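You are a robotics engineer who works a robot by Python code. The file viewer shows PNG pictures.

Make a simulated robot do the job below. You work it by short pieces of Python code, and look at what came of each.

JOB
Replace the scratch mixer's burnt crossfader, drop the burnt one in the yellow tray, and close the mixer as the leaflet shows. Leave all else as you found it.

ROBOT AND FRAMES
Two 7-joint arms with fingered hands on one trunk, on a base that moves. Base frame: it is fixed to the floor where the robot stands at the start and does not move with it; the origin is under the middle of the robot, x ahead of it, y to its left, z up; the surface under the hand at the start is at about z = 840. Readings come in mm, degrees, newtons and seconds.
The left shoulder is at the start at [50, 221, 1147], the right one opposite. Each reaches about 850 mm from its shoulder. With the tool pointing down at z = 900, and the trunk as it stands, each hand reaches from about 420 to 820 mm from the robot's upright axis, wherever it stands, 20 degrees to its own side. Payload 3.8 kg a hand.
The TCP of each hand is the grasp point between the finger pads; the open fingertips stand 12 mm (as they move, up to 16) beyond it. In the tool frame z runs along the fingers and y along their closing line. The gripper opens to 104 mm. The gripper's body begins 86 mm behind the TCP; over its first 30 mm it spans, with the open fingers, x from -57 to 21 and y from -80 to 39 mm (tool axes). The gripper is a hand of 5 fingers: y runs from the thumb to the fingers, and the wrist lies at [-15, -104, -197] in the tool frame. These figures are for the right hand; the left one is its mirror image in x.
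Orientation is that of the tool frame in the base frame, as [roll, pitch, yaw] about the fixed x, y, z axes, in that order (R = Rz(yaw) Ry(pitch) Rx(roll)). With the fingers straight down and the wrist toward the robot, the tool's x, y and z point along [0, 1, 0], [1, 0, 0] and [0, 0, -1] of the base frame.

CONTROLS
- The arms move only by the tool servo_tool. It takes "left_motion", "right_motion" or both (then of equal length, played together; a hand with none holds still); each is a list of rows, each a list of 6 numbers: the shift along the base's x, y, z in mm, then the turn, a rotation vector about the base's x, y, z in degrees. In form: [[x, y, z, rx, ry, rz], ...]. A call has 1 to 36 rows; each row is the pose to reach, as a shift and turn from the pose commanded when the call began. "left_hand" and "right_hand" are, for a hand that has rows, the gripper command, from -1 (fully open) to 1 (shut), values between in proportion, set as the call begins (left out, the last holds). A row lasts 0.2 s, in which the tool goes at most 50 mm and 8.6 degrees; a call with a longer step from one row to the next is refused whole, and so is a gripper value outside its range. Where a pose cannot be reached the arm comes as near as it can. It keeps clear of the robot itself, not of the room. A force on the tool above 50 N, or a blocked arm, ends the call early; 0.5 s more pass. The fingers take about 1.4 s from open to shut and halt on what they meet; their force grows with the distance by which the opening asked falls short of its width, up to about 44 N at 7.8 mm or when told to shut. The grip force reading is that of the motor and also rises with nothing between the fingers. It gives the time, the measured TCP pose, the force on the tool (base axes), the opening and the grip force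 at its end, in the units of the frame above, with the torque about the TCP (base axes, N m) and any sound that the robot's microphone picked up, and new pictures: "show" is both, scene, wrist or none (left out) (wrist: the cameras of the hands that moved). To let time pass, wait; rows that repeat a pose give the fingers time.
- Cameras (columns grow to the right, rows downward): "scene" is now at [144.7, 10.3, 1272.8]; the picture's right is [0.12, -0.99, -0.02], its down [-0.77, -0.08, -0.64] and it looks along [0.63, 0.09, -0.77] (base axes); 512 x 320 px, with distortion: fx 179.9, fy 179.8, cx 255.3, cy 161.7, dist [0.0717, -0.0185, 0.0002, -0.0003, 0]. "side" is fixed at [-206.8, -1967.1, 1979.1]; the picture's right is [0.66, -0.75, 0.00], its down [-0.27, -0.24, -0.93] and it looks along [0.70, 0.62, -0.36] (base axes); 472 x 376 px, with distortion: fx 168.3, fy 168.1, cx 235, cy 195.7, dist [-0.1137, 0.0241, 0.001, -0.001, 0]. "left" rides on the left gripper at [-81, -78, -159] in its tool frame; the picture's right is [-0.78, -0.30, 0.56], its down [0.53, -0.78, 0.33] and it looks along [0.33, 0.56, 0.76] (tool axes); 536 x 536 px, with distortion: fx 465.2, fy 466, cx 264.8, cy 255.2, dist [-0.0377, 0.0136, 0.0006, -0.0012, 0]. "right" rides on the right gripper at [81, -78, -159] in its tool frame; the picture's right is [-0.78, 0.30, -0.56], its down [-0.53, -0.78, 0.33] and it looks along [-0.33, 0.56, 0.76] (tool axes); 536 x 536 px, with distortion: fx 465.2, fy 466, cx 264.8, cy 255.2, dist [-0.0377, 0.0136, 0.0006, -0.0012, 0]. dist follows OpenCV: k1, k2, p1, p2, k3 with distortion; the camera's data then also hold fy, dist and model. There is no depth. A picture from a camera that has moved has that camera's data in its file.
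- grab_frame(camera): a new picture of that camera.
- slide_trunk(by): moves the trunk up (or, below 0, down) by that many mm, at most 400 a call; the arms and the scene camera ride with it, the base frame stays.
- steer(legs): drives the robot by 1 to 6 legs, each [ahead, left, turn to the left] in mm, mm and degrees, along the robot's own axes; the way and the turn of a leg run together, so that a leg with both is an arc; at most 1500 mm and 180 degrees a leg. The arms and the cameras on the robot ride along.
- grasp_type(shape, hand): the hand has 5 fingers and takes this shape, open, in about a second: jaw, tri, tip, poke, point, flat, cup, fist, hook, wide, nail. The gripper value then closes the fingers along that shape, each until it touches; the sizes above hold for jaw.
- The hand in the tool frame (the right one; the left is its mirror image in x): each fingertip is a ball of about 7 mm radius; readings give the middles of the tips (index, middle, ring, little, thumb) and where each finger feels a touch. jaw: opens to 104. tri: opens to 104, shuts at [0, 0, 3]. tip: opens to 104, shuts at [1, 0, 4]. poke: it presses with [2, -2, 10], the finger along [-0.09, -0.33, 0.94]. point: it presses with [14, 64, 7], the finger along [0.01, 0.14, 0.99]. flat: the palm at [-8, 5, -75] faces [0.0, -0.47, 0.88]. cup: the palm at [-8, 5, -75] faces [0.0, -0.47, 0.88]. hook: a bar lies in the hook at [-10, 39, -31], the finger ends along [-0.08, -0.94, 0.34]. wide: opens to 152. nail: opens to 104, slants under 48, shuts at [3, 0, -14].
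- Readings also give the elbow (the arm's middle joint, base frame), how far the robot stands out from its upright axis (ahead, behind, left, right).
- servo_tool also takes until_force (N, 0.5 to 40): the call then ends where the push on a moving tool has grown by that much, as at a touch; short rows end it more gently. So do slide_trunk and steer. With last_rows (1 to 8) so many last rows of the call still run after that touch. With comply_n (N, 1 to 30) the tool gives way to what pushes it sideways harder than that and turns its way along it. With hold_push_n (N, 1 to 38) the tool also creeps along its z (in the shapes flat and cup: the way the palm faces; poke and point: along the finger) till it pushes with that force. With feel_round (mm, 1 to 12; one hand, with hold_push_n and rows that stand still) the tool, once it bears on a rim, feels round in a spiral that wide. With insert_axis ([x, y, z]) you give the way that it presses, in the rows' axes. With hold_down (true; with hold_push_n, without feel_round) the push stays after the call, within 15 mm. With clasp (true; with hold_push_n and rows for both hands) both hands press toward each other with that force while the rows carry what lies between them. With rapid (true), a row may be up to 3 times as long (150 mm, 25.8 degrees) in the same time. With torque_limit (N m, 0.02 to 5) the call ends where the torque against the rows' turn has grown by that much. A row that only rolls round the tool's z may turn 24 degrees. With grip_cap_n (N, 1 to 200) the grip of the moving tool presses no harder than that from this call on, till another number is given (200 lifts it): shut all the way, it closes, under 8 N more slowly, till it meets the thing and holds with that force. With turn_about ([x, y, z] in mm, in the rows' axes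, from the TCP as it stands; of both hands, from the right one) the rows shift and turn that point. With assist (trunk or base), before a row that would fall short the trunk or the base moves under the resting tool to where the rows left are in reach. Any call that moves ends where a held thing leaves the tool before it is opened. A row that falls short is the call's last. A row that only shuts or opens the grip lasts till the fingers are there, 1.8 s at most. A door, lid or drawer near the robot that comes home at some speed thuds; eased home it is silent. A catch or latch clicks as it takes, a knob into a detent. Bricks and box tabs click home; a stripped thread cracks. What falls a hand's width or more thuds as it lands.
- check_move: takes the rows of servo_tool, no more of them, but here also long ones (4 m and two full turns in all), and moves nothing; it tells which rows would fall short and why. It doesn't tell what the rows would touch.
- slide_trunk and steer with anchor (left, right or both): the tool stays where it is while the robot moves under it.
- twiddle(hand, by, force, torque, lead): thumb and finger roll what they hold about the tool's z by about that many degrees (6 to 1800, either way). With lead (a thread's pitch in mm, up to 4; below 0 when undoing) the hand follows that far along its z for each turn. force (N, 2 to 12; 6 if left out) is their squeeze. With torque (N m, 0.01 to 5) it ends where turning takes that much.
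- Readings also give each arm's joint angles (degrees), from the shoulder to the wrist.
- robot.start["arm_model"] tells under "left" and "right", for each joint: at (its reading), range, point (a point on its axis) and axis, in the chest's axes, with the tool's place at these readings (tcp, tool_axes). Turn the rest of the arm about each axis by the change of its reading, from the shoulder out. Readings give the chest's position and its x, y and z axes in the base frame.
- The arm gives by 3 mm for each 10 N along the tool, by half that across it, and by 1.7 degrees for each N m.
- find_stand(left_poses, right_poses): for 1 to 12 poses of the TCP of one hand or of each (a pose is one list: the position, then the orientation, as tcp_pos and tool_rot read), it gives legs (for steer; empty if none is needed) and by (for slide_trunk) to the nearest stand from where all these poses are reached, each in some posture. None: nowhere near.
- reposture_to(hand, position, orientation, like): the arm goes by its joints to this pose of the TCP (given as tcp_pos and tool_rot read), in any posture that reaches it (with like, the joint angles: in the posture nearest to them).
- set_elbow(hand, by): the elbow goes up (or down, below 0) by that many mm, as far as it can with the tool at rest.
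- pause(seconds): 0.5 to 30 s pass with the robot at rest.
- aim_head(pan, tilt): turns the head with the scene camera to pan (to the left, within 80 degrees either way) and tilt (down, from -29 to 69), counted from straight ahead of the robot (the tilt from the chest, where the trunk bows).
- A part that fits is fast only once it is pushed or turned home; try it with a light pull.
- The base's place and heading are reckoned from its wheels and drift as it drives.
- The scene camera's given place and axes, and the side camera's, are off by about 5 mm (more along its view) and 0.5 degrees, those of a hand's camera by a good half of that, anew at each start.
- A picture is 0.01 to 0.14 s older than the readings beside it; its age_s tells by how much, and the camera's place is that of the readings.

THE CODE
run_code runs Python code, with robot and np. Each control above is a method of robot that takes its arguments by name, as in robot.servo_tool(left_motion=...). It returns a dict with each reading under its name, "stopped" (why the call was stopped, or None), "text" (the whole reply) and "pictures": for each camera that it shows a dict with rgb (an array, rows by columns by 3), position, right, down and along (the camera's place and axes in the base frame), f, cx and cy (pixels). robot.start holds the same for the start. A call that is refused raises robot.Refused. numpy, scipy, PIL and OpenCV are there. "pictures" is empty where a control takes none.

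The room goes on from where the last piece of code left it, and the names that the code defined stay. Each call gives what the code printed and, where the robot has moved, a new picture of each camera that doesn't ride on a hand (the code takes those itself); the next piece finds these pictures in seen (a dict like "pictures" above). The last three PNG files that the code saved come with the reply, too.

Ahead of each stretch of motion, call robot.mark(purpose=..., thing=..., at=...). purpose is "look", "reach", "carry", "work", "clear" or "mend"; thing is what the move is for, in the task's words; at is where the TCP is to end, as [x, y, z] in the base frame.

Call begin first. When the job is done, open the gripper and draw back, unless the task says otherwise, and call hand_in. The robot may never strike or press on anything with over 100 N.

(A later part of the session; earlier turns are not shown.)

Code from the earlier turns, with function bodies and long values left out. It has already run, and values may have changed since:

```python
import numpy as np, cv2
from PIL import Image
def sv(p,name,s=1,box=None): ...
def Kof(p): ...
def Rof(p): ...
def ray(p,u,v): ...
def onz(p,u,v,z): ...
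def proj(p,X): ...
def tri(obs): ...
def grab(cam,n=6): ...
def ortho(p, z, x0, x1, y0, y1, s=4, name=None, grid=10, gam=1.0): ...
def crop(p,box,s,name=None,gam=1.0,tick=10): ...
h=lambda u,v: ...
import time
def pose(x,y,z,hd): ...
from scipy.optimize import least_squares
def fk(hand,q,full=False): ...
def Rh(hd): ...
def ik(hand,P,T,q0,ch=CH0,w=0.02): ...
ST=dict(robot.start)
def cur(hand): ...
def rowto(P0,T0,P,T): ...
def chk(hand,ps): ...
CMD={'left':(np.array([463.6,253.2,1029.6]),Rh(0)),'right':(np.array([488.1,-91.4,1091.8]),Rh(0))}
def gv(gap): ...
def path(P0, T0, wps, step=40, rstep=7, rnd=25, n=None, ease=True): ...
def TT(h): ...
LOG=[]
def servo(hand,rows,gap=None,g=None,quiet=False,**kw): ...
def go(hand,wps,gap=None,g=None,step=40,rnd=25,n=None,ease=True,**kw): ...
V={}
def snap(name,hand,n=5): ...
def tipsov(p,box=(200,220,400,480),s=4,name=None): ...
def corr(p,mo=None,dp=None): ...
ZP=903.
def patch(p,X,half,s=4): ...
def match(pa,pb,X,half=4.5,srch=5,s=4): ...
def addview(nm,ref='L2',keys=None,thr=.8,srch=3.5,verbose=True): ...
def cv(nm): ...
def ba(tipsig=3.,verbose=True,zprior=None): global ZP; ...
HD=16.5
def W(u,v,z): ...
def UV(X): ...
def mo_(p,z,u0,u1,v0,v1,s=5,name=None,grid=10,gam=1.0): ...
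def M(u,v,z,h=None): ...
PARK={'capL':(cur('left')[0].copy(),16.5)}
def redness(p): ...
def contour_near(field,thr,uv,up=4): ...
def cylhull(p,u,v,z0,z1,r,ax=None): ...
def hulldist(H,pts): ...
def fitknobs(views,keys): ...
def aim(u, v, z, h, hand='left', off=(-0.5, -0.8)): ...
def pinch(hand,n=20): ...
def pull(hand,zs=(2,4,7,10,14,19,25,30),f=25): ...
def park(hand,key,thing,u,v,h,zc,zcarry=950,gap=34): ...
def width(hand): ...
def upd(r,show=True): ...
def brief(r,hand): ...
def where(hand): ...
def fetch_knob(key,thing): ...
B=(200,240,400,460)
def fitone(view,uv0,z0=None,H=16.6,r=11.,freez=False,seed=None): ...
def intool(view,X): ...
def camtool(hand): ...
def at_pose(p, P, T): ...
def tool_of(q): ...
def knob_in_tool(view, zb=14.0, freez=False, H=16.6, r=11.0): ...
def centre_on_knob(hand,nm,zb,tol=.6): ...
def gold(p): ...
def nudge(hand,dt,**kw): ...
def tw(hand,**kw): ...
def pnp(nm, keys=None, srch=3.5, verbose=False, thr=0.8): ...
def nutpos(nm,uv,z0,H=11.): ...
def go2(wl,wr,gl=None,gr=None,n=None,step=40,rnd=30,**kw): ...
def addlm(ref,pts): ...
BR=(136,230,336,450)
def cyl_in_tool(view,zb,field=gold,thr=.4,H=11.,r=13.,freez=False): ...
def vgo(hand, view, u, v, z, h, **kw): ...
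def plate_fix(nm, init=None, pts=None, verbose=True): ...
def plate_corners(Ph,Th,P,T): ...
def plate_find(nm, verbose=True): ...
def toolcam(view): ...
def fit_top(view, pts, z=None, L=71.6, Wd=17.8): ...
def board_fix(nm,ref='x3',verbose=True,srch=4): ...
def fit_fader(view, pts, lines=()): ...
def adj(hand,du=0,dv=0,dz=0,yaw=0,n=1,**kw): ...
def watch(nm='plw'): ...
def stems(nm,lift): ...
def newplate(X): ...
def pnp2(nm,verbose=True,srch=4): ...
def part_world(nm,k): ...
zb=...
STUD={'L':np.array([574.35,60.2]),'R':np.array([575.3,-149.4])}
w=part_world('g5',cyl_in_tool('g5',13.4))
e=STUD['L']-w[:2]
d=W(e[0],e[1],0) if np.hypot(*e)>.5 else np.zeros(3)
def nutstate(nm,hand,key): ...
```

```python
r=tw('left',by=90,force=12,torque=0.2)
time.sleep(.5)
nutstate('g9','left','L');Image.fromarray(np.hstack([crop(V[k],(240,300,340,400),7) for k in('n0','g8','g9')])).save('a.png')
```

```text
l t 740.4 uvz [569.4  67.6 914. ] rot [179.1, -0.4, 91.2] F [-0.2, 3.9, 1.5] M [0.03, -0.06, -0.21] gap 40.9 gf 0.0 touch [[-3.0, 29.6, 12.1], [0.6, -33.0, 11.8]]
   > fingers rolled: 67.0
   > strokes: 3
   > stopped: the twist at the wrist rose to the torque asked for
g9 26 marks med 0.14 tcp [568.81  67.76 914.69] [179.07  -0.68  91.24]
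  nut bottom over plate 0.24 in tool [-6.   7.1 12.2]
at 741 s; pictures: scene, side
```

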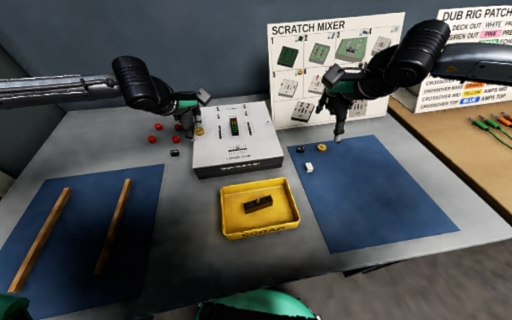

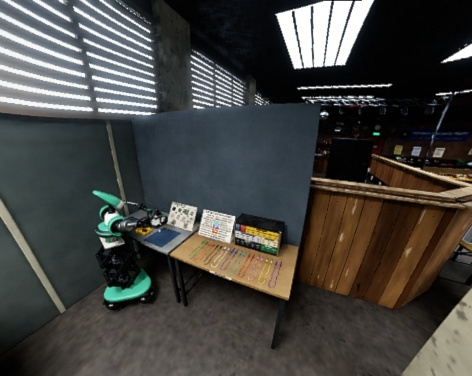

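```python
Image.fromarray(np.hstack([crop(V[k],(220,250,360,450),4.5) for k in('n0','g8','g9')])).save('a.png')
print(LOG[-1][-1])
```

```text
clock: 740.4
left_tcp_pos: [526.8, 226.5, 914.0]
left_tool_rot: [179.1, -0.4, 91.2]
left_wrist_force: [-0.2, 3.9, 1.5]
left_ft_torque: [0.03, -0.06, -0.21]
left_finger_gap: 40.9
left_finger_force: 0.0
left_shape: tip
left_fingertips: [[-0.1, 27.5, 3.2], [8.1, -4.5, -47.5], [24.9, -7.7, -54.7], [36.1, -8.1, -62.4], [4.4, -29.0, 2.8]]
left_touch: [[-3.0, 29.6, 12.1], -, -, -, [0.6, -33.0, 11.8]]
left_joint angles: [109.7, 65.2, -108.6, 118.5, 55.6, -61.1, 65.4]
left_elbow: [197.6, 472.9, 1162.2]
right_tcp_pos: [545.0, -134.6, 959.3]
right_tool_rot: [179.9, -0.1, 107.0]
right_wrist_force: [0.3, 0.0, 0.2]
right_ft_torque: [0.0, -0.02, 0.04]
right_finger_gap: 96.7
right_finger_force: 0.1
right_shape: tip
right_fingertips: [[0.3, 56.5, 2.6], [-9.2, -2.9, -46.9], [-24.9, -7.0, -56.5], [-35.7, -7.3, -62.0], [0.1, -60.0, 0.5]]
right_joint angles: [116.1, 52.6, -108.5, 111.3, -109.1, 55.3, -130.0]
right_elbow: [245.2, -434.3, 1191.9]
trunk travel left (down, up): [-222.0, 234.0]
robot x, y, heading: [-2.0, -3.9, -0.0]
stands out: [610.0, 316.0, 547.0, 508.0]
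chest position: [11.0, 0.5, 1149.3]
chest axes: [[0.9896, 0.0001, -0.1438], [-0.0002, 1.0, -0.0006], [0.1438, 0.0006, 0.9896]]
head pan, tilt: [6.9, 42.5]
fingers rolled: 67.0
strokes: 3
stopped: the twist at the wrist rose to the torque asked for
at 741 s; pictures: a.png
```

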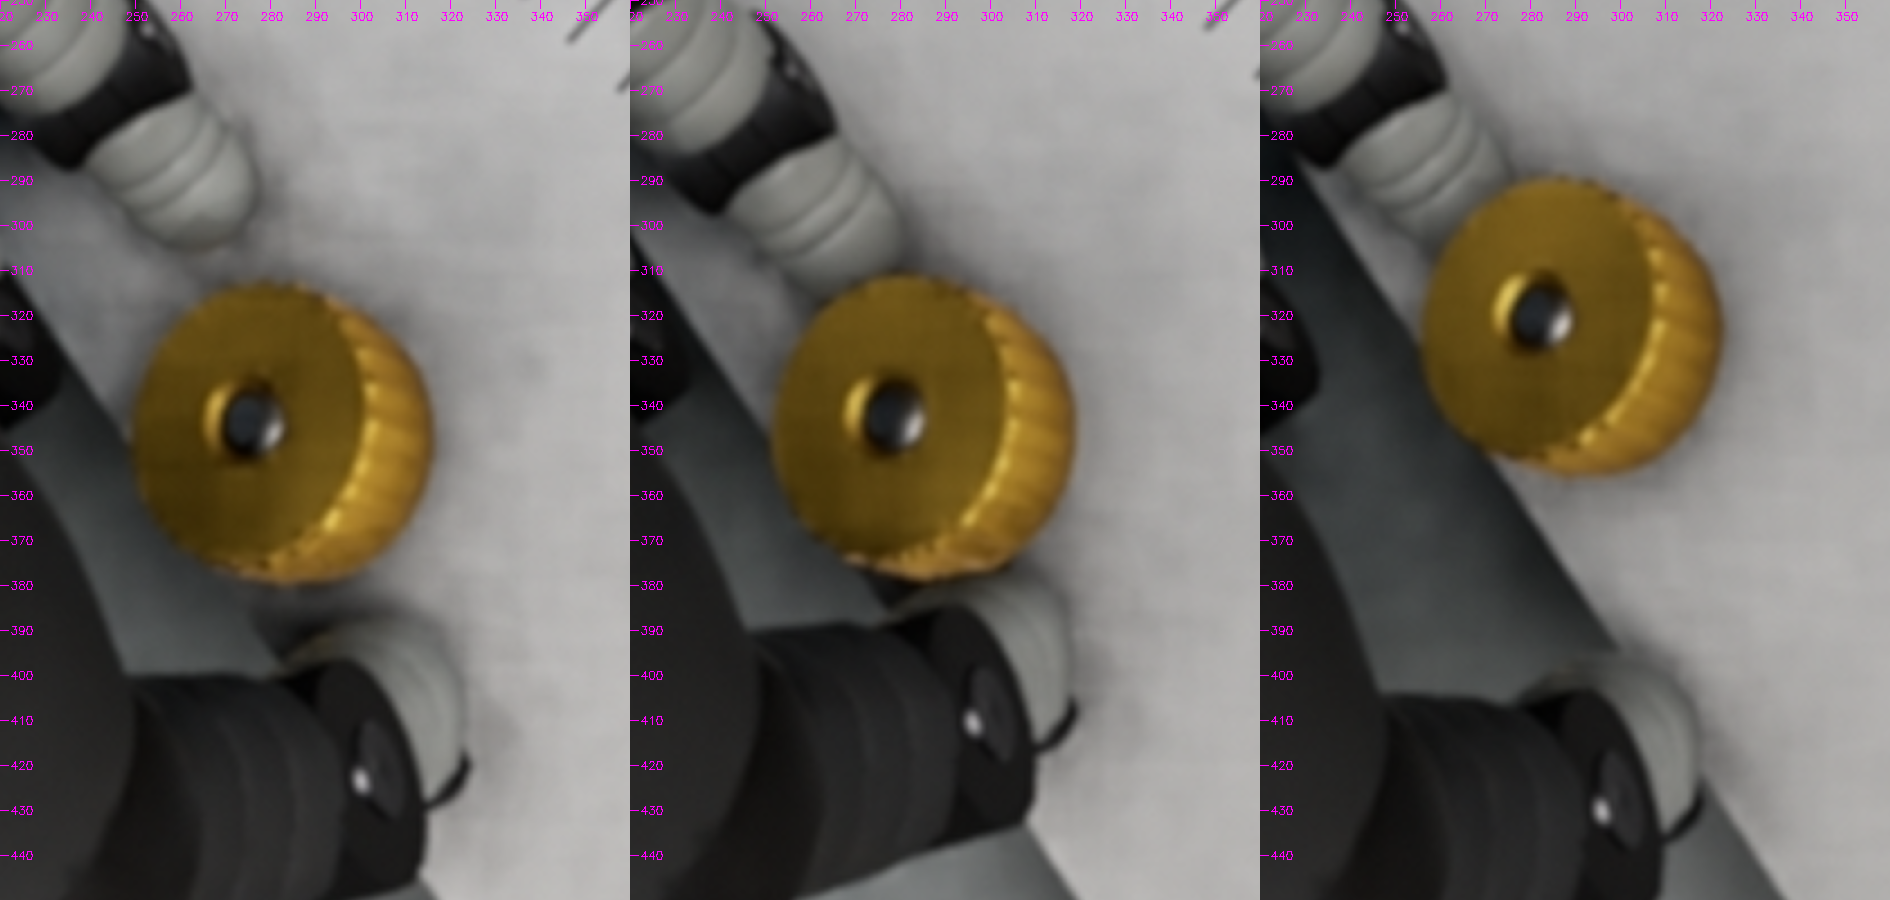

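```python
ZT=839.4
KP={}
for k,uv in(('NL',(619,150)),('FL',(679,148)),('NR',(632,225)),('FR',(697,215))):
    x,e=fitone('Lw',uv,ZT);KP[k]=x;print(k,x.round(1),e)
x=cyl_in_tool('park_nutR',12.8);Pn=PARK['nutR'][0]+Rh(0)@np.array([x[0],x[1],0]);q=UV(Pn);print(x,q)
robot.mark(purpose='reach',thing='right thumb nut',at=[Pn[0],Pn[1],855.5])
P=UV(cur('left')[0]);CMD['left']=cur('left')
r=go2([(*W(P[0],P[1],945),Rh(0)),M(*KP['FL'],945,-25),M(*KP['FL'],890,-25)],[aim(q[0],q[1],900,0,'right'),aim(q[0],q[1],875,0,'right')],gl=36,gr=40,step=22,rnd=20)
assert not r['stopped']
time.sleep(.6)
snap('h1','right',3);zb=cur('right')[0][2]-(ZT+2.3);k=cyl_in_tool('h1',zb);print(k,cyl_in_tool('h1',zb,freez=True))
snap('k0','left',3);sv(V['k0'],'b.png',1.5)
crop(V['h1'],BR,4,'a.png')
```

```text
NL [619.9 149.9] 0.21
FL [680.5 148.1] 0.21
NR [633.1 225.5] 0.29
FR [695.9 213.9] 0.22
[-0.95  1.62 12.8 ] [ 495.81220152 -307.1153655   854.5       ]
l t 742.0 uvz [569.2  63.9 927. ] rot [179.3, -0.3, 90.8] F [0.3, -0.7, 0.4] M [-0.01, 0.02, 0.01] gap 34.5 gf 0.1 touch []
   > stopped in row 3 (left hand): the held thing left the tool; the commanded pose is now the measured one
r t 742.0 uvz [ 485.1 -287.4  954.7] rot [179.8, 0.0, 105.6] F [-0.5, 0.6, 0.6] M [0.01, -0.02, -0.01] gap 49.7 gf 0.0 touch []
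   > stopped in row 3 (left hand): the held thing left the tool; the commanded pose is now the measured one
Traceback (most recent call last):
  File "code92", line 10, in <module>
    assert not r['stopped']
           ^^^^^^^^^^^^^^^^
AssertionError
at 742 s; pictures: scene, side
```

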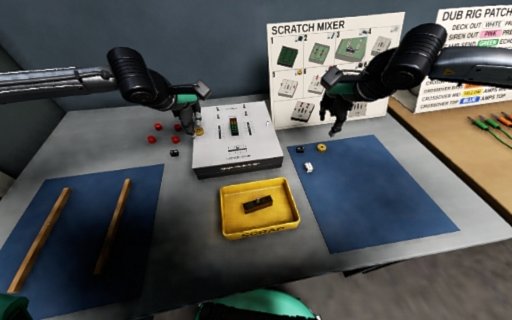

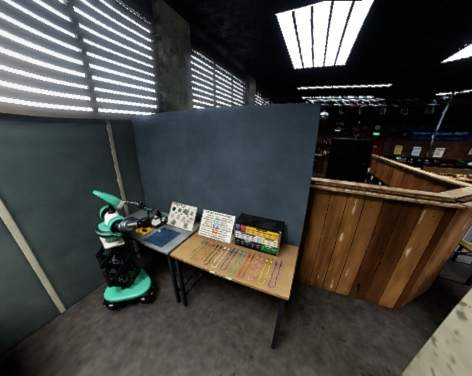

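```python
nutstate('g10','left','L')
P=UV(cur('left')[0])
r=go2([(*W(P[0],P[1],945),Rh(0)),M(*KP['FL'],945,-25),M(*KP['FL'],890,-25)],[aim(q[0],q[1],900,0,'right'),aim(q[0],q[1],875,0,'right')],step=22,rnd=20)
assert not r['stopped']
time.sleep(.6)
snap('h1','right',3);zb=cur('right')[0][2]-(ZT+2.3);k=cyl_in_tool('h1',zb);print(k,cyl_in_tool('h1',zb,freez=True))
snap('k0','left',3);sv(V['k0'],'b.png',1.5)
Image.fromarray(np.hstack([crop(V['g10'],B,4),crop(V['h1'],BR,4)])).save('a.png')
```

```text
g10 27 marks med 0.1 tcp [567.81  64.44 926.54] [179.33  -0.25  90.94]
  nut bottom over plate 0.22 in tool [-2.4  7.2 24.1]
l t 745.4 uvz [679.3 149.1 889.6] rot [-179.7, 0.3, 65.1] F [0.4, 0.2, 0.2] M [0.01, 0.03, 0.01] gap 36.1 gf 0.1 touch []
r t 745.4 uvz [ 496.3 -306.6  873.9] rot [-179.7, -0.2, 90.3] F [-0.2, 0.5, 0.4] M [-0.05, 0.02, -0.01] gap 39.4 gf 0.1 touch []
[-0.66 -0.63 32.2 ] [-1.79  0.43 34.37]
at 745 s; pictures: scene, side, b.png, a.png
```

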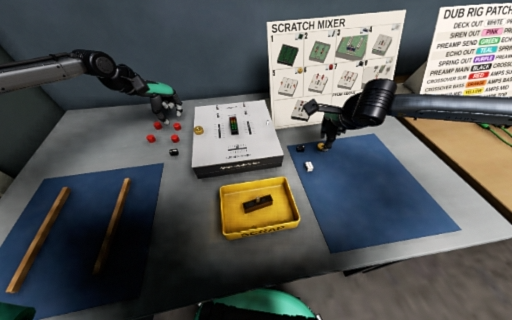

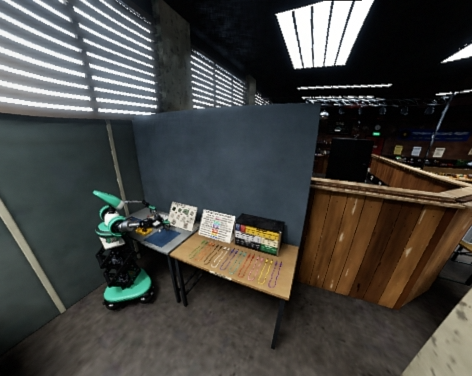

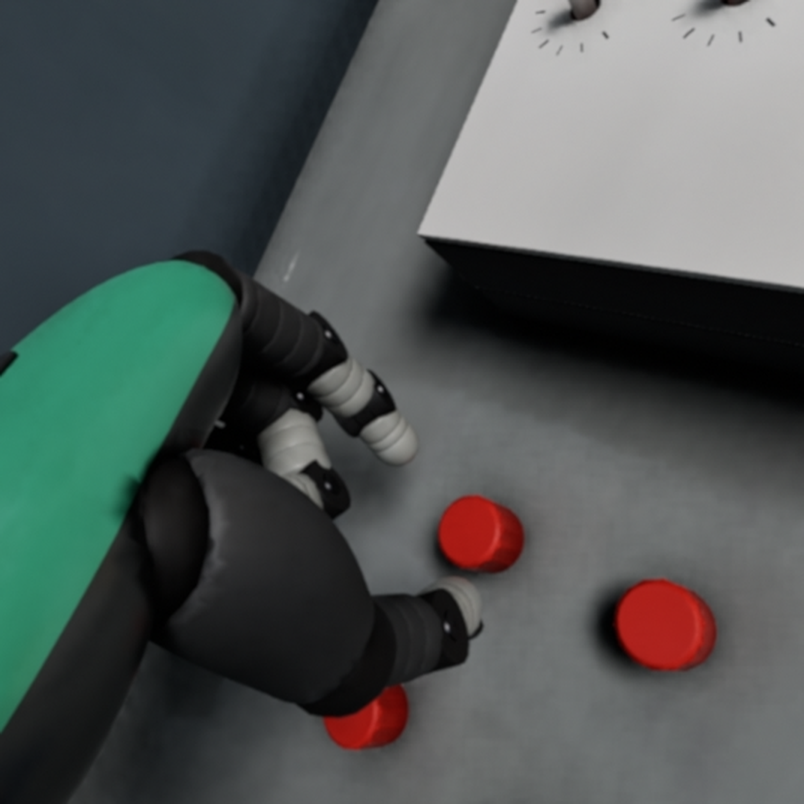

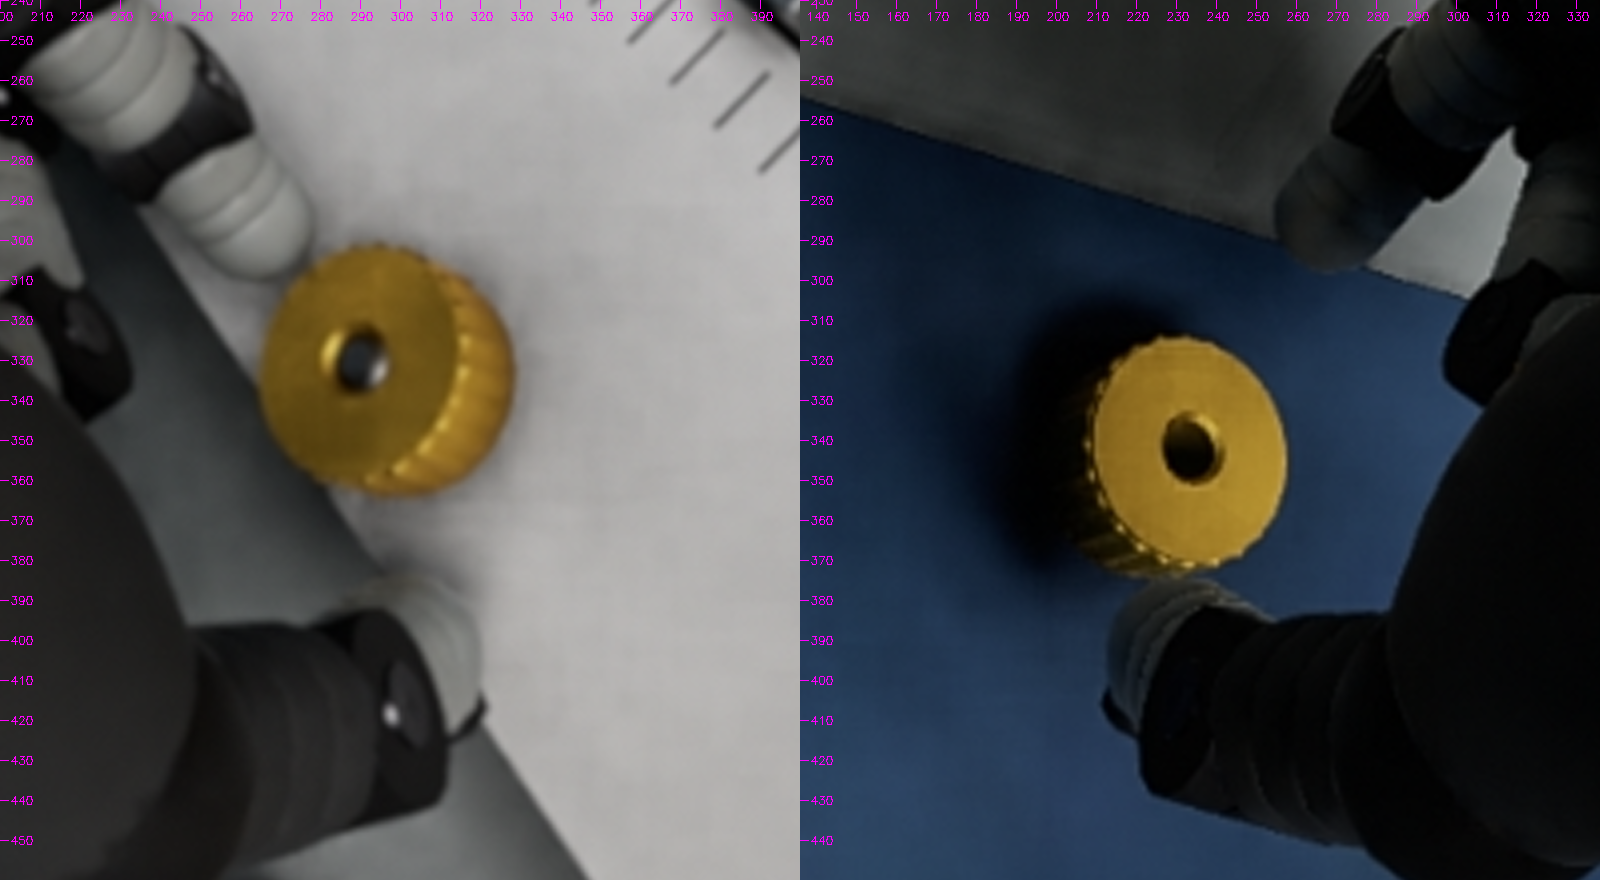

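```python
ims=[];ref=None
for nm in('pre_nutL','n0','n1','g7','g8','g9','g10'):
    p=cv(nm)
    c=contour_near(gold(p),.4,proj(p,W(*STUD['L'],ZP+12)+V[nm]['tcp'][1]@np.array([-7,5,0]))[0])
    z0=ZP+(2.2 if nm=='n1' else 0)
    s=least_squares(lambda x:hulldist(cylhull(p,x[0],x[1],z0,z0+11,13.),c),[574.3,60.2],loss='soft_l1',f_scale=.5,diff_step=1e-5);u,v=s.x
    im=mo_(p,z0+11,u-6,u+6,v-6,v+6,20,grid=0);ims.append(im)
    I=im.astype(float);g=(I[...,2]/(I.sum(2)/3+10));m=(g>0.8);yy,xx=np.nonzero(m)
    print(nm,s.x.round(2),'stud blob centre off nut axis (u,v)',(-(yy.mean()-119.5)/20).round(2),(-(xx.mean()-119.5)/20).round(2),'area',m.sum()/400,'far edge',(-(np.percentile(yy,1)-119.5)/20).round(2))
Image.fromarray(np.hstack(ims)).save('a.png')
```

```text
pre_nutL [574.32  60.27] stud blob centre off nut axis (u,v) -0.65 -0.23 area 13.7625 far edge 1.72
n0 [574.4   60.21] stud blob centre off nut axis (u,v) -0.7 -0.43 area 14.2225 far edge 1.82
n1 [574.45  59.94] stud blob centre off nut axis (u,v) -1.0 -0.61 area 1.47 far edge -0.28
g7 [574.38  60.23] stud blob centre off nut axis (u,v) -0.91 -0.3 area 14.1375 far edge 1.52
g8 [574.22  60.22] stud blob centre off nut axis (u,v) -1.29 -0.43 area 10.5375 far edge 1.23
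g9 [574.51  60.21] stud blob centre off nut axis (u,v) -1.09 -0.44 area 13.2075 far edge 1.38
g10 [574.42  60.36] stud blob centre off nut axis (u,v) -0.94 -0.42 area 11.0025 far edge 1.48
at 745 s; pictures: a.png
```

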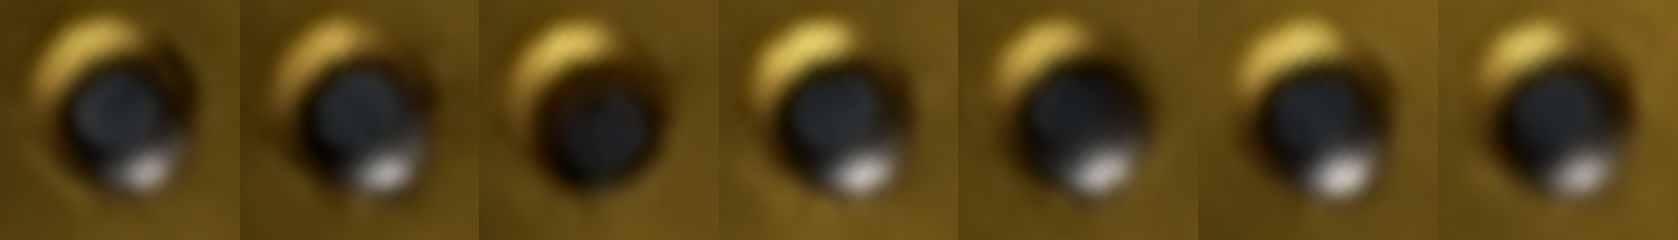

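```python
P0,T0=CMD['right'];d=T0@np.array([-1.0,-0.3,0]);dz=855.6-cur('right')[0][2]
r=servo('right',[[d[0],d[1],dz*f,0,0,0] for f in(.35,.7,.9,1)])
snap('h2','right',3);print(cyl_in_tool('h2',13.3))
Image.fromarray(np.hstack([crop(V[k],(190,270,310,400),5,gam=.6) for k in('h2','m0','m5')])).save('a.png')
```

```text
r t 746.4 uvz [ 494.9 -309.2  856.4] rot [-179.8, -0.1, 89.8] F [0.6, 0.2, -0.1] M [0.0, 0.01, 0.01] gap 39.4 gf 0.0 touch []
[ 1.8  -1.61 13.3 ]
at 746 s; pictures: scene, side, a.png
```

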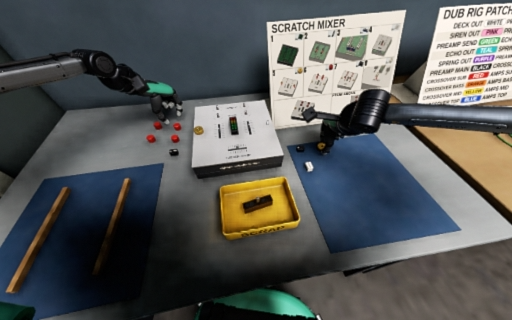

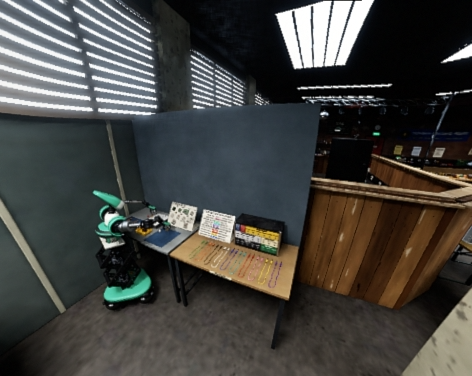

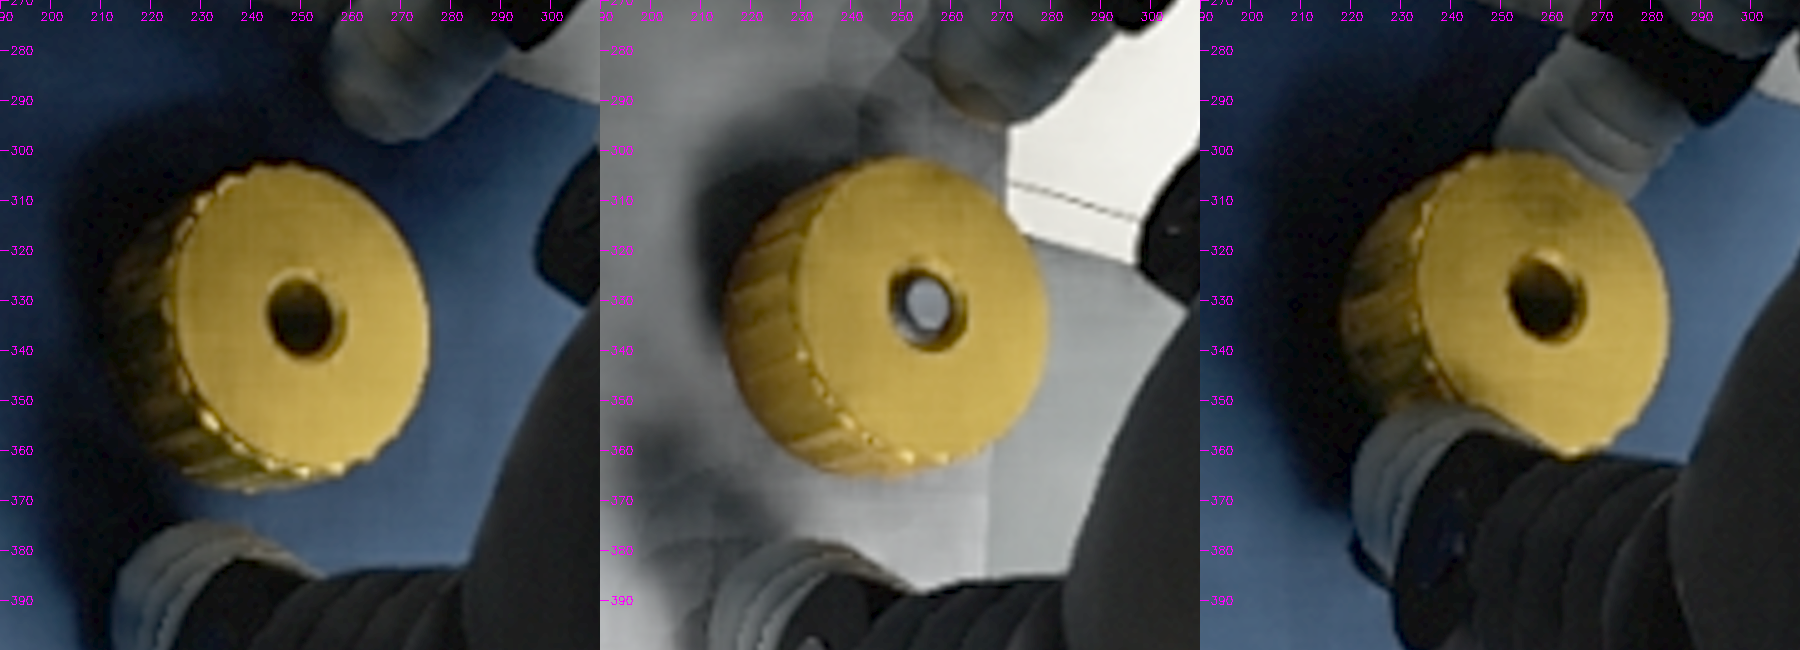

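```python
r=nudge('right',[1.3,-.7,.8],quiet=True)
snap('h3','right',2);print(cyl_in_tool('h3',13.3))
robot.mark(purpose='carry',thing='right thumb nut',at=list(M(*STUD['R'],920)))
r=pinch('right',10);snap('h4','right',3);k=cyl_in_tool('h4',13.3);print(k)
assert 22<width('right')<29
P=UV(CMD['right'][0]);t=UV(W(*STUD['R'],0)-Rh(0)@np.array([k[0],k[1],0]))
r=go('right',[M(P[0],P[1],945),M(t[0],t[1],945,0),M(t[0],t[1],930,0)],rnd=30,step=26);assert not r['stopped']
snap('h5','right',4);pnp2('h5');k=cyl_in_tool('h5',13.3);print(k,part_world('h5',k).round(2),STUD['R'])
Image.fromarray(np.hstack([crop(V[k],(190,270,310,400),5,gam=.6) for k in('h3','h4','h5')])).save('a.png')
```

```text
[-0.37 -0.39 13.3 ]
r t 748.4 uvz [ 496.3 -307.4  856.5] rot [-179.8, -0.1, 89.9] F [-0.06, 0.39, 0.15] M [-0.01, 0.02, 0.0] gap 20.3 gf 9.6 touch [[1.2, 11.7, 4.0], [-0.2, -14.6, 3.0]]
[-3.63  3.06 13.3 ]
r t 750.3 uvz [ 508.8 -278.4  944.1] rot [-179.8, -0.3, 89.8] F [0.5, -0.1, 0.4] M [-0.01, -0.05, -0.01] gap 3.7 gf 0.1 touch []
   > stopped in row 8 (right hand): the held thing left the tool; the commanded pose is now the measured one
Traceback (most recent call last):
  File "code96", line 8, in <module>
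    r=go('right',[M(P[0],P[1],945),M(t[0],t[1],945,0),M(t[0],t[1],930,0)],rnd=30,step=26);assert not r['stopped']
                                                                                                 ^^^^^^^^^^^^^^^^
AssertionError
at 750 s; pictures: scene, side
```

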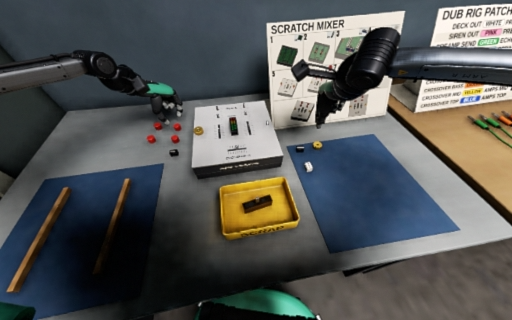

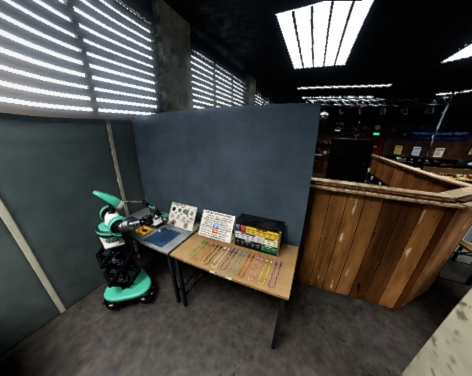

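```python
snap('h6','right',4)
Image.fromarray(np.hstack([crop(V[k],(190,270,310,400),5,gam=.6) for k in('h3','h4','m5')])).save('a.png')
sv(V['h6'],'b.png',2)
print(LOG[-1][-1][-300:]);print(LOG[-2][-1])
```

```text
.0]
stands out: [660.0, 316.0, 533.0, 476.0]
chest position: [11.2, -1.7, 1147.7]
chest axes: [[0.9895, 0.0002, -0.1448], [0.0, 1.0, 0.0015], [0.1448, -0.0015, 0.9895]]
head pan, tilt: [6.9, 42.5]
stopped in row 8 (right hand): the held thing left the tool; the commanded pose is now the measured one
clock: 748.4
left_tcp_pos: [608.9, 335.4, 889.7]
left_tool_rot: [-179.7, 0.3, 65.1]
left_wrist_force: [-0.2, 0.5, -0.6]
left_mean force: [0.01, 0.04, -0.08]
left_ft_torque: [0.02, -0.01, 0.01]
left_finger_gap: 36.1
left_finger_force: 0.1
left_shape: tip
left_fingertips: [[1.0, 25.2, 3.7], [8.2, -4.4, -48.1], [25.4, -6.1, -56.6], [36.1, -8.1, -62.4], [-0.1, -25.8, 3.1]]
left_joint angles: [103.2, 63.7, -105.4, 83.2, 99.2, -42.9, -8.8]
left_elbow: [206.0, 470.6, 1144.9]
right_tcp_pos: [563.2, -153.8, 856.5]
right_tool_rot: [-179.8, -0.1, 89.9]
right_wrist_force: [0.8, -0.4, 0.9]
right_mean force: [-0.06, 0.39, 0.15]
right_ft_torque: [-0.01, 0.02, 0.0]
right_finger_gap: 20.3
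right_finger_force: 9.6
right_shape: tip
right_fingertips: [[0.2, 16.3, 4.3], [-9.5, -3.9, -48.9], [-25.3, -7.5, -56.8], [-36.0, -7.7, -63.4], [-0.5, -18.8, 2.9]]
right_touch: [[1.2, 11.7, 4.0], -, -, -, [-0.2, -14.6, 3.0]]
right_joint angles: [106.7, 47.1, -114.4, 106.6, -127.7, 56.0, -103.8]
right_elbow: [272.3, -419.6, 1162.9]
right joints allow a turn about the tool's z of: [160.0, -40.0]
trunk travel left (down, up): [-222.0, 234.0]
robot x, y, heading: [-2.0, -4.0, -0.0]
stands out: [660.0, 316.0, 535.0, 492.0]
chest position: [12.7, 0.0, 1147.3]
chest axes: [[0.9892, 0.0, -0.1468], [0.0, 1.0, 0.0], [0.1468, 0.0, 0.9892]]
head pan, tilt: [6.9, 42.5]
at 750 s; pictures: a.png, b.png
```

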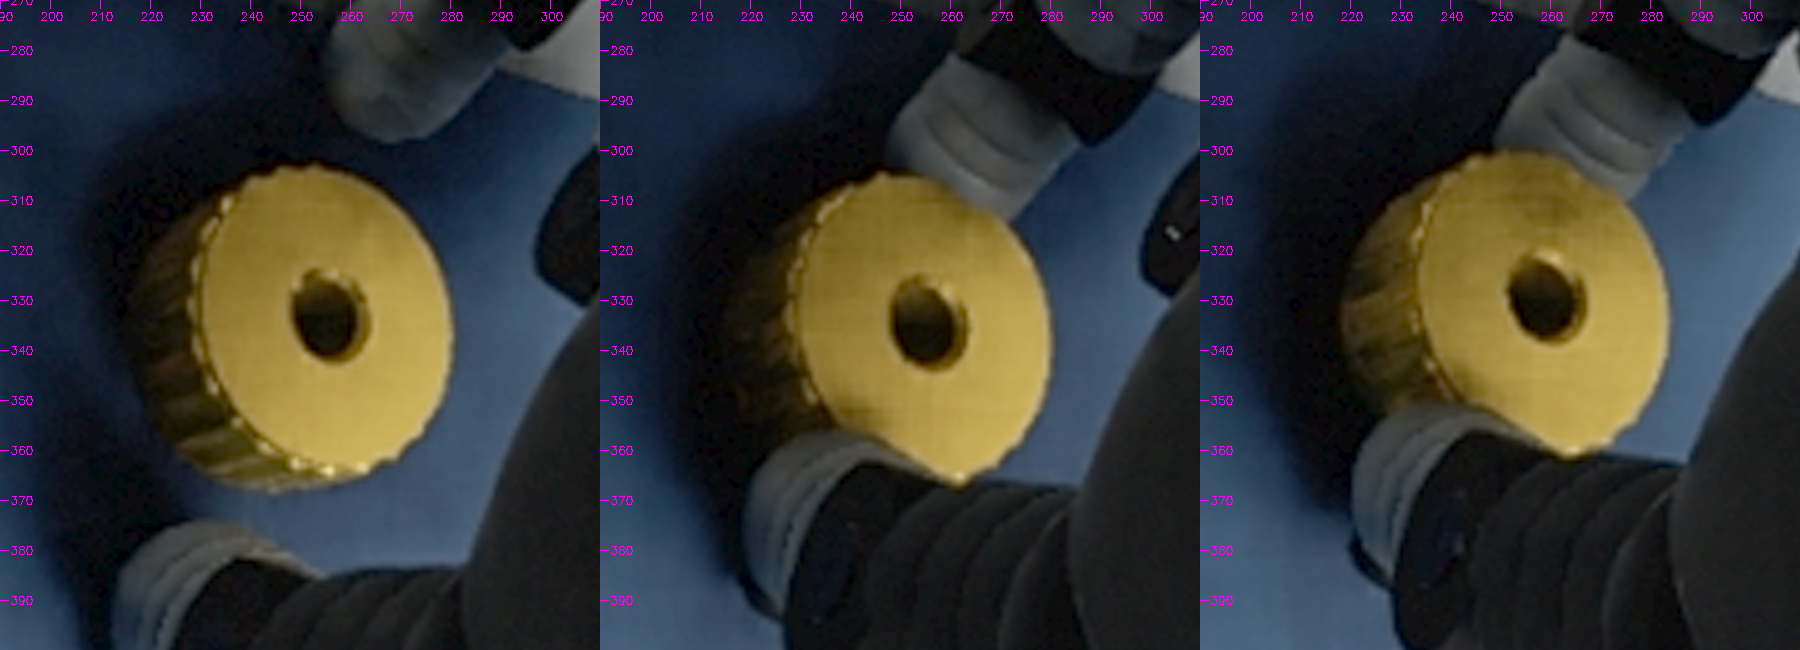

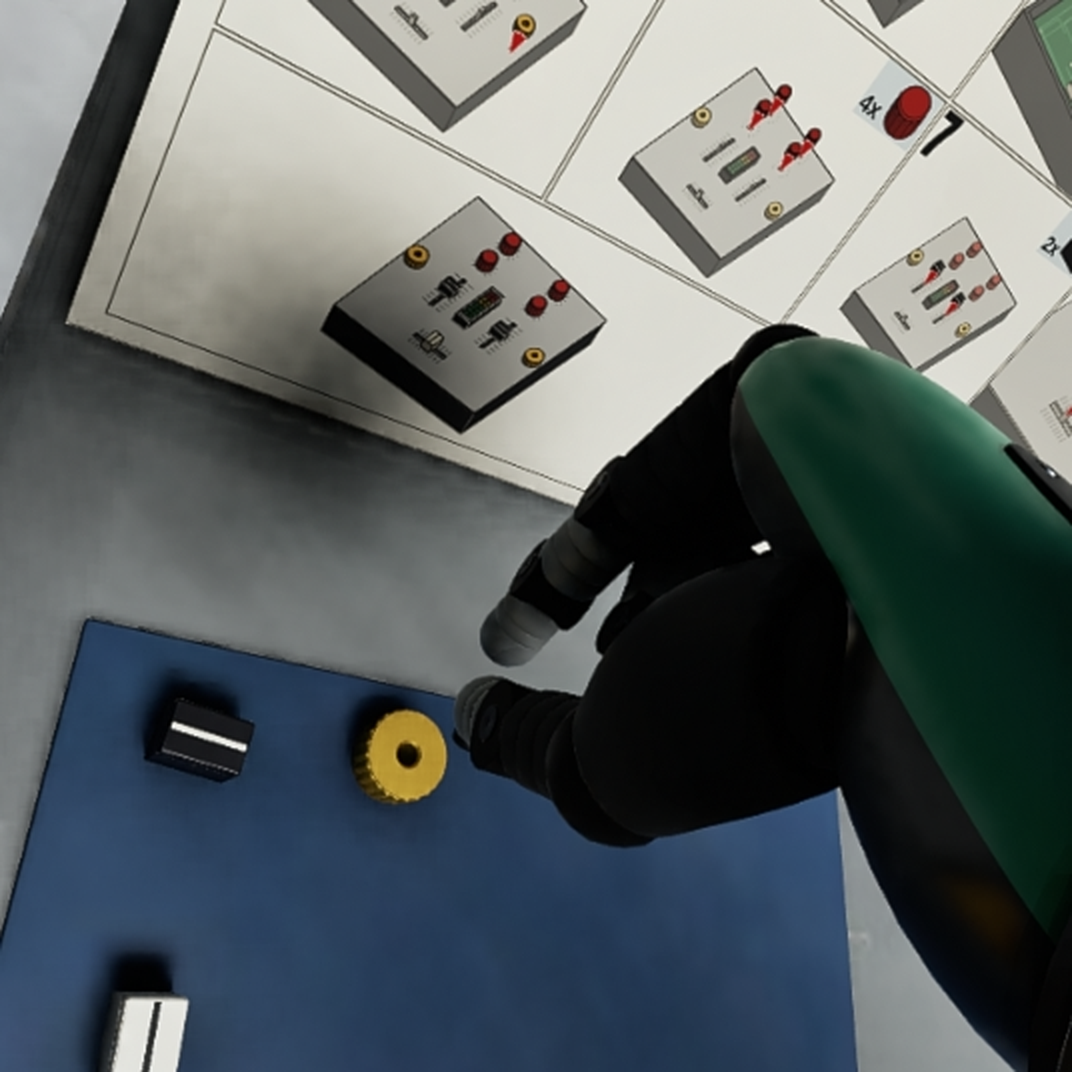

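```python
def top_fit(nm,ztop,seed,r=13.):
    # bright top face of a nut, as a circle at height ztop (map axes)
    p=cv(nm);I=p['rgb'].astype(np.float32);F=(np.minimum(I[...,0],I[...,1]*1.2)-I[...,2])
    c0=proj(p,W(seed[0]+7,seed[1],ztop))[0];lv=np.median(F[int(c0[1])-2:int(c0[1])+3,int(c0[0])-2:int(c0[0])+3])
    c=contour_near(F,lv*.55,c0)
    s=least_squares(lambda x:hulldist(cylhull(p,x[0],x[1],ztop-.01,ztop,r),c),seed,loss='cauchy',f_scale=.5,diff_step=1e-5)
    return s.x,np.median(abs(s.fun)).round(2)
q=UV(onz(cv('h6'),*h(408,755),ZT+2.3+11));print(q,top_fit('h6',ZT+13.3,q[:2]))
robot.mark(purpose='mend',thing='right thumb nut',at=list(M(q[0],q[1],854.5)))
r=go('right',[aim(q[0],q[1],900,0,'right'),aim(q[0],q[1],862,0,'right')],gap=40,step=18,rnd=15);assert not r['stopped']
snap('h7','right',3);zb=cur('right')[0][2]-(ZT+2.3)
crop(V['h7'],(190,270,310,400),6,'a.png',gam=.6)
x,e=top_fit('h7',ZT+13.3,q[:2]);P,T=tool_of(cv('h7'));print(x,e,T.T@(W(*x,ZT+2.3)-P))
```

```text
[ 504.3344509  -298.45649623  852.7       ] (array([ 504.36008157, -298.0186082 ]), np.float64(0.19))
r t 752.1 uvz [ 505.9 -297.5  862.7] rot [-179.7, 0.2, 89.8] F [0.0, 0.2, -0.5] M [0.0, -0.02, 0.0] gap 36.8 gf 0.1 touch []
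[ 504.82971351 -298.18896906] 0.32 [-1.5404218  -0.36565213 20.02647158]
at 752 s; pictures: scene, side, a.png
```

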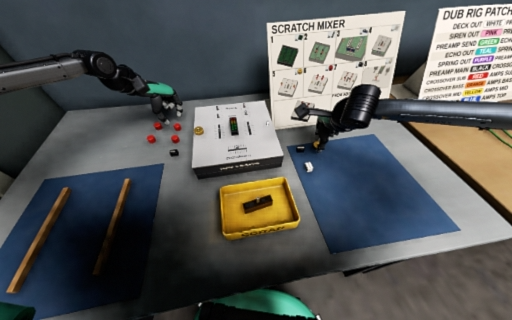

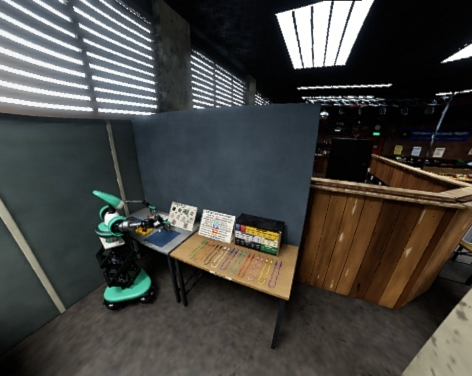

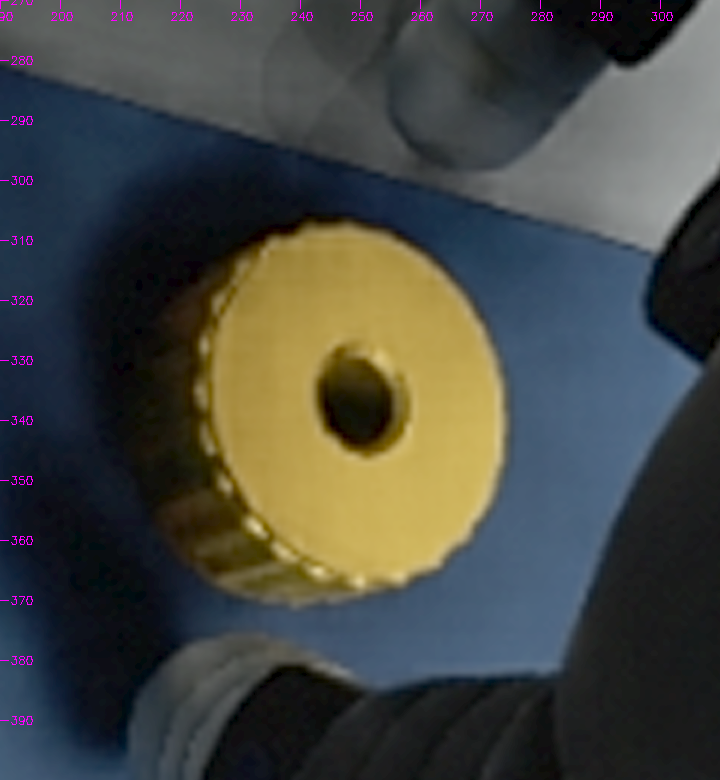

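```python
import inspect
p=snap('h8','right',5)
a=crop(p,BR,3,gam=.7);b=crop(V['m5'],BR,3,gam=.7);c=crop(V['h3'],BR,3,gam=.7)
Image.fromarray(np.hstack([a,b,c])).save('a.png')
print(UV(cur('right')[0]),UV(CMD['right'][0]),ST['right_fingertips'])
```

```text
[ 505.92714817 -297.5440148   862.7       ] [ 504.95949902 -299.16311837  862.        ] [[0.2, 27.4, 3.9], [-7.6, -2.8, -47.9], [-25.5, -7.0, -54.7], [-35.4, -9.4, -60.8], [0.2, -27.1, 3.6]]
at 752 s; pictures: a.png
```

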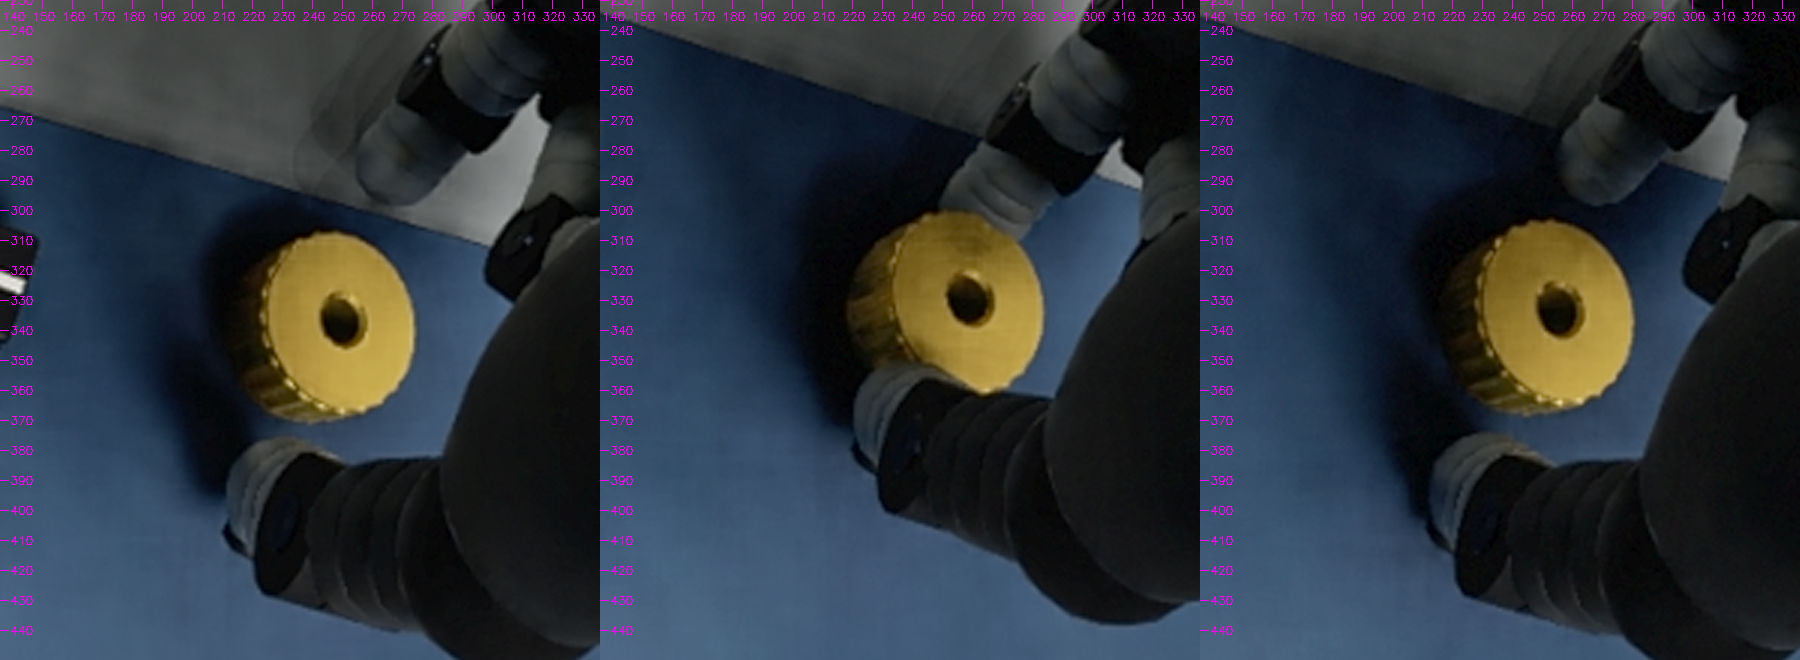

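```python
def pix_in_tool(view,px,zt):
    p=at_pose(V[view],np.zeros(3),Rh(HD));X=onz(p,px[0],px[1],-zt);q=UV(X);return np.array([q[1],q[0],zt]).round(2)
for zt in (8,9,10): print('now',pix_in_tool('h8',(250.3,336.5),zt))
for zt in (1,2,3): print('m5',pix_in_tool('m5',(259.5,329.7),zt))
for zt in (4,5,6): print('h3',pix_in_tool('h3',(255.5,333),zt))
print(UV(V['h3']['tcp'][0]),UV(V['m5']['tcp'][0]),V['m5']['tips'])
```

```text
now [-1.28 -0.47  8.  ]
now [-1.77  0.02  9.  ]
now [-2.26  0.51 10.  ]
m5 [-0.9   1.05  1.  ]
m5 [-1.4   1.57  2.  ]
m5 [-1.91  2.09  3.  ]
h3 [-1.11  0.26  4.  ]
h3 [-1.61  0.76  5.  ]
h3 [-2.11  1.27  6.  ]
[ 496.16235225 -307.27123232  856.9       ] [ 493.73668702 -303.84105037  859.4       ] [[ -0.6  18.2   3.2]
 [ -7.6  -4.  -58.3]
 [-26.4  -3.5 -65.8]
 [-36.7  -5.2 -71.6]
 [  0.8 -17.    2.3]]
at 752 s; pictures: none, as the robot has not moved
```

```python
P0,T0=CMD['right'];s=T0@np.array([-1.7,0.3,0])
robot.mark(purpose='mend',thing='right thumb nut',at=list(P0+s+[0,0,-8]))
rows=[[s[0],s[1],-2,0,0,0],[s[0],s[1],-4.5,0,0,0],[s[0],s[1],-6,0,0,0],[s[0],s[1],-7,0,0,0],[s[0],s[1],-8,0,0,0],[s[0],s[1],-9,0,0,0]]
r=servo('right',rows,until_force=1.5)
print(r['text'])
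p=snap('h9','right',5);crop(p,BR,4,'a.png',gam=.7)
```

```text
r t 754.1 uvz [ 505.7 -298.8  853.6] rot [-179.7, 0.2, 89.8] F [0.3, 0.0, 0.5] M [-0.03, 0.02, -0.02] gap 37.3 gf 0.0 touch [[4.3, -31.3, 11.7]]
   > stopped in row 6 (right hand): the force on the tool changed by as much as was asked; the commanded pose now lies on the row's line, as far along as the tool got
clock: 754.1
left_tcp_pos: [608.1, 335.9, 889.5]
left_tool_rot: [-179.7, 0.3, 65.1]
left_wrist_force: [0.4, 0.4, -0.4]
left_ft_torque: [0.01, 0.01, -0.01]
left_finger_gap: 36.1
left_finger_force: 0.0
left_shape: tip
left_fingertips: [[1.0, 25.2, 3.7], [8.2, -4.4, -48.1], [25.4, -6.1, -56.6], [36.1, -8.1, -62.4], [-0.1, -25.8, 3.1]]
left_joint angles: [103.1, 63.6, -105.5, 83.1, 99.2, -42.7, -8.9]
left_elbow: [208.0, 469.6, 1146.9]
right_tcp_pos: [569.8, -142.9, 853.6]
right_tool_rot: [-179.7, 0.2, 89.8]
right_wrist_force: [0.3, 0.0, 0.5]
right_ft_torque: [-0.03, 0.02, -0.02]
right_finger_gap: 37.3
right_finger_force: 0.0
right_shape: tip
right_fingertips: [[0.2, 27.4, 3.9], [-7.6, -2.8, -47.9], [-25.5, -7.0, -54.7], [-35.4, -9.4, -60.8], [0.2, -27.1, 3.6]]
right_touch: [-, -, -, -, [4.3, -31.3, 11.7]]
right_joint angles: [104.5, 44.5, -112.1, 104.0, -127.7, 57.2, -104.4]
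right_elbow: [280.1, -408.0, 1156.5]
right joints allow a turn about the tool's z of: [140.0, -40.0]
trunk travel left (down, up): [-221.0, 235.0]
robot x, y, heading: [-2.0, -4.0, -0.0]
stands out: [660.0, 316.0, 535.0, 481.0]
chest position: [11.9, -0.1, 1149.3]
chest axes: [[0.9894, 0.0, -0.1454], [0.0, 1.0, -0.0001], [0.1454, 0.0001, 0.9894]]
head pan, tilt: [6.9, 42.5]
stopped in row 6 (right hand): the force on the tool changed by as much as was asked; the commanded pose now lies on the row's line, as far along as the tool got
at 754 s; pictures: scene, side, a.png
```

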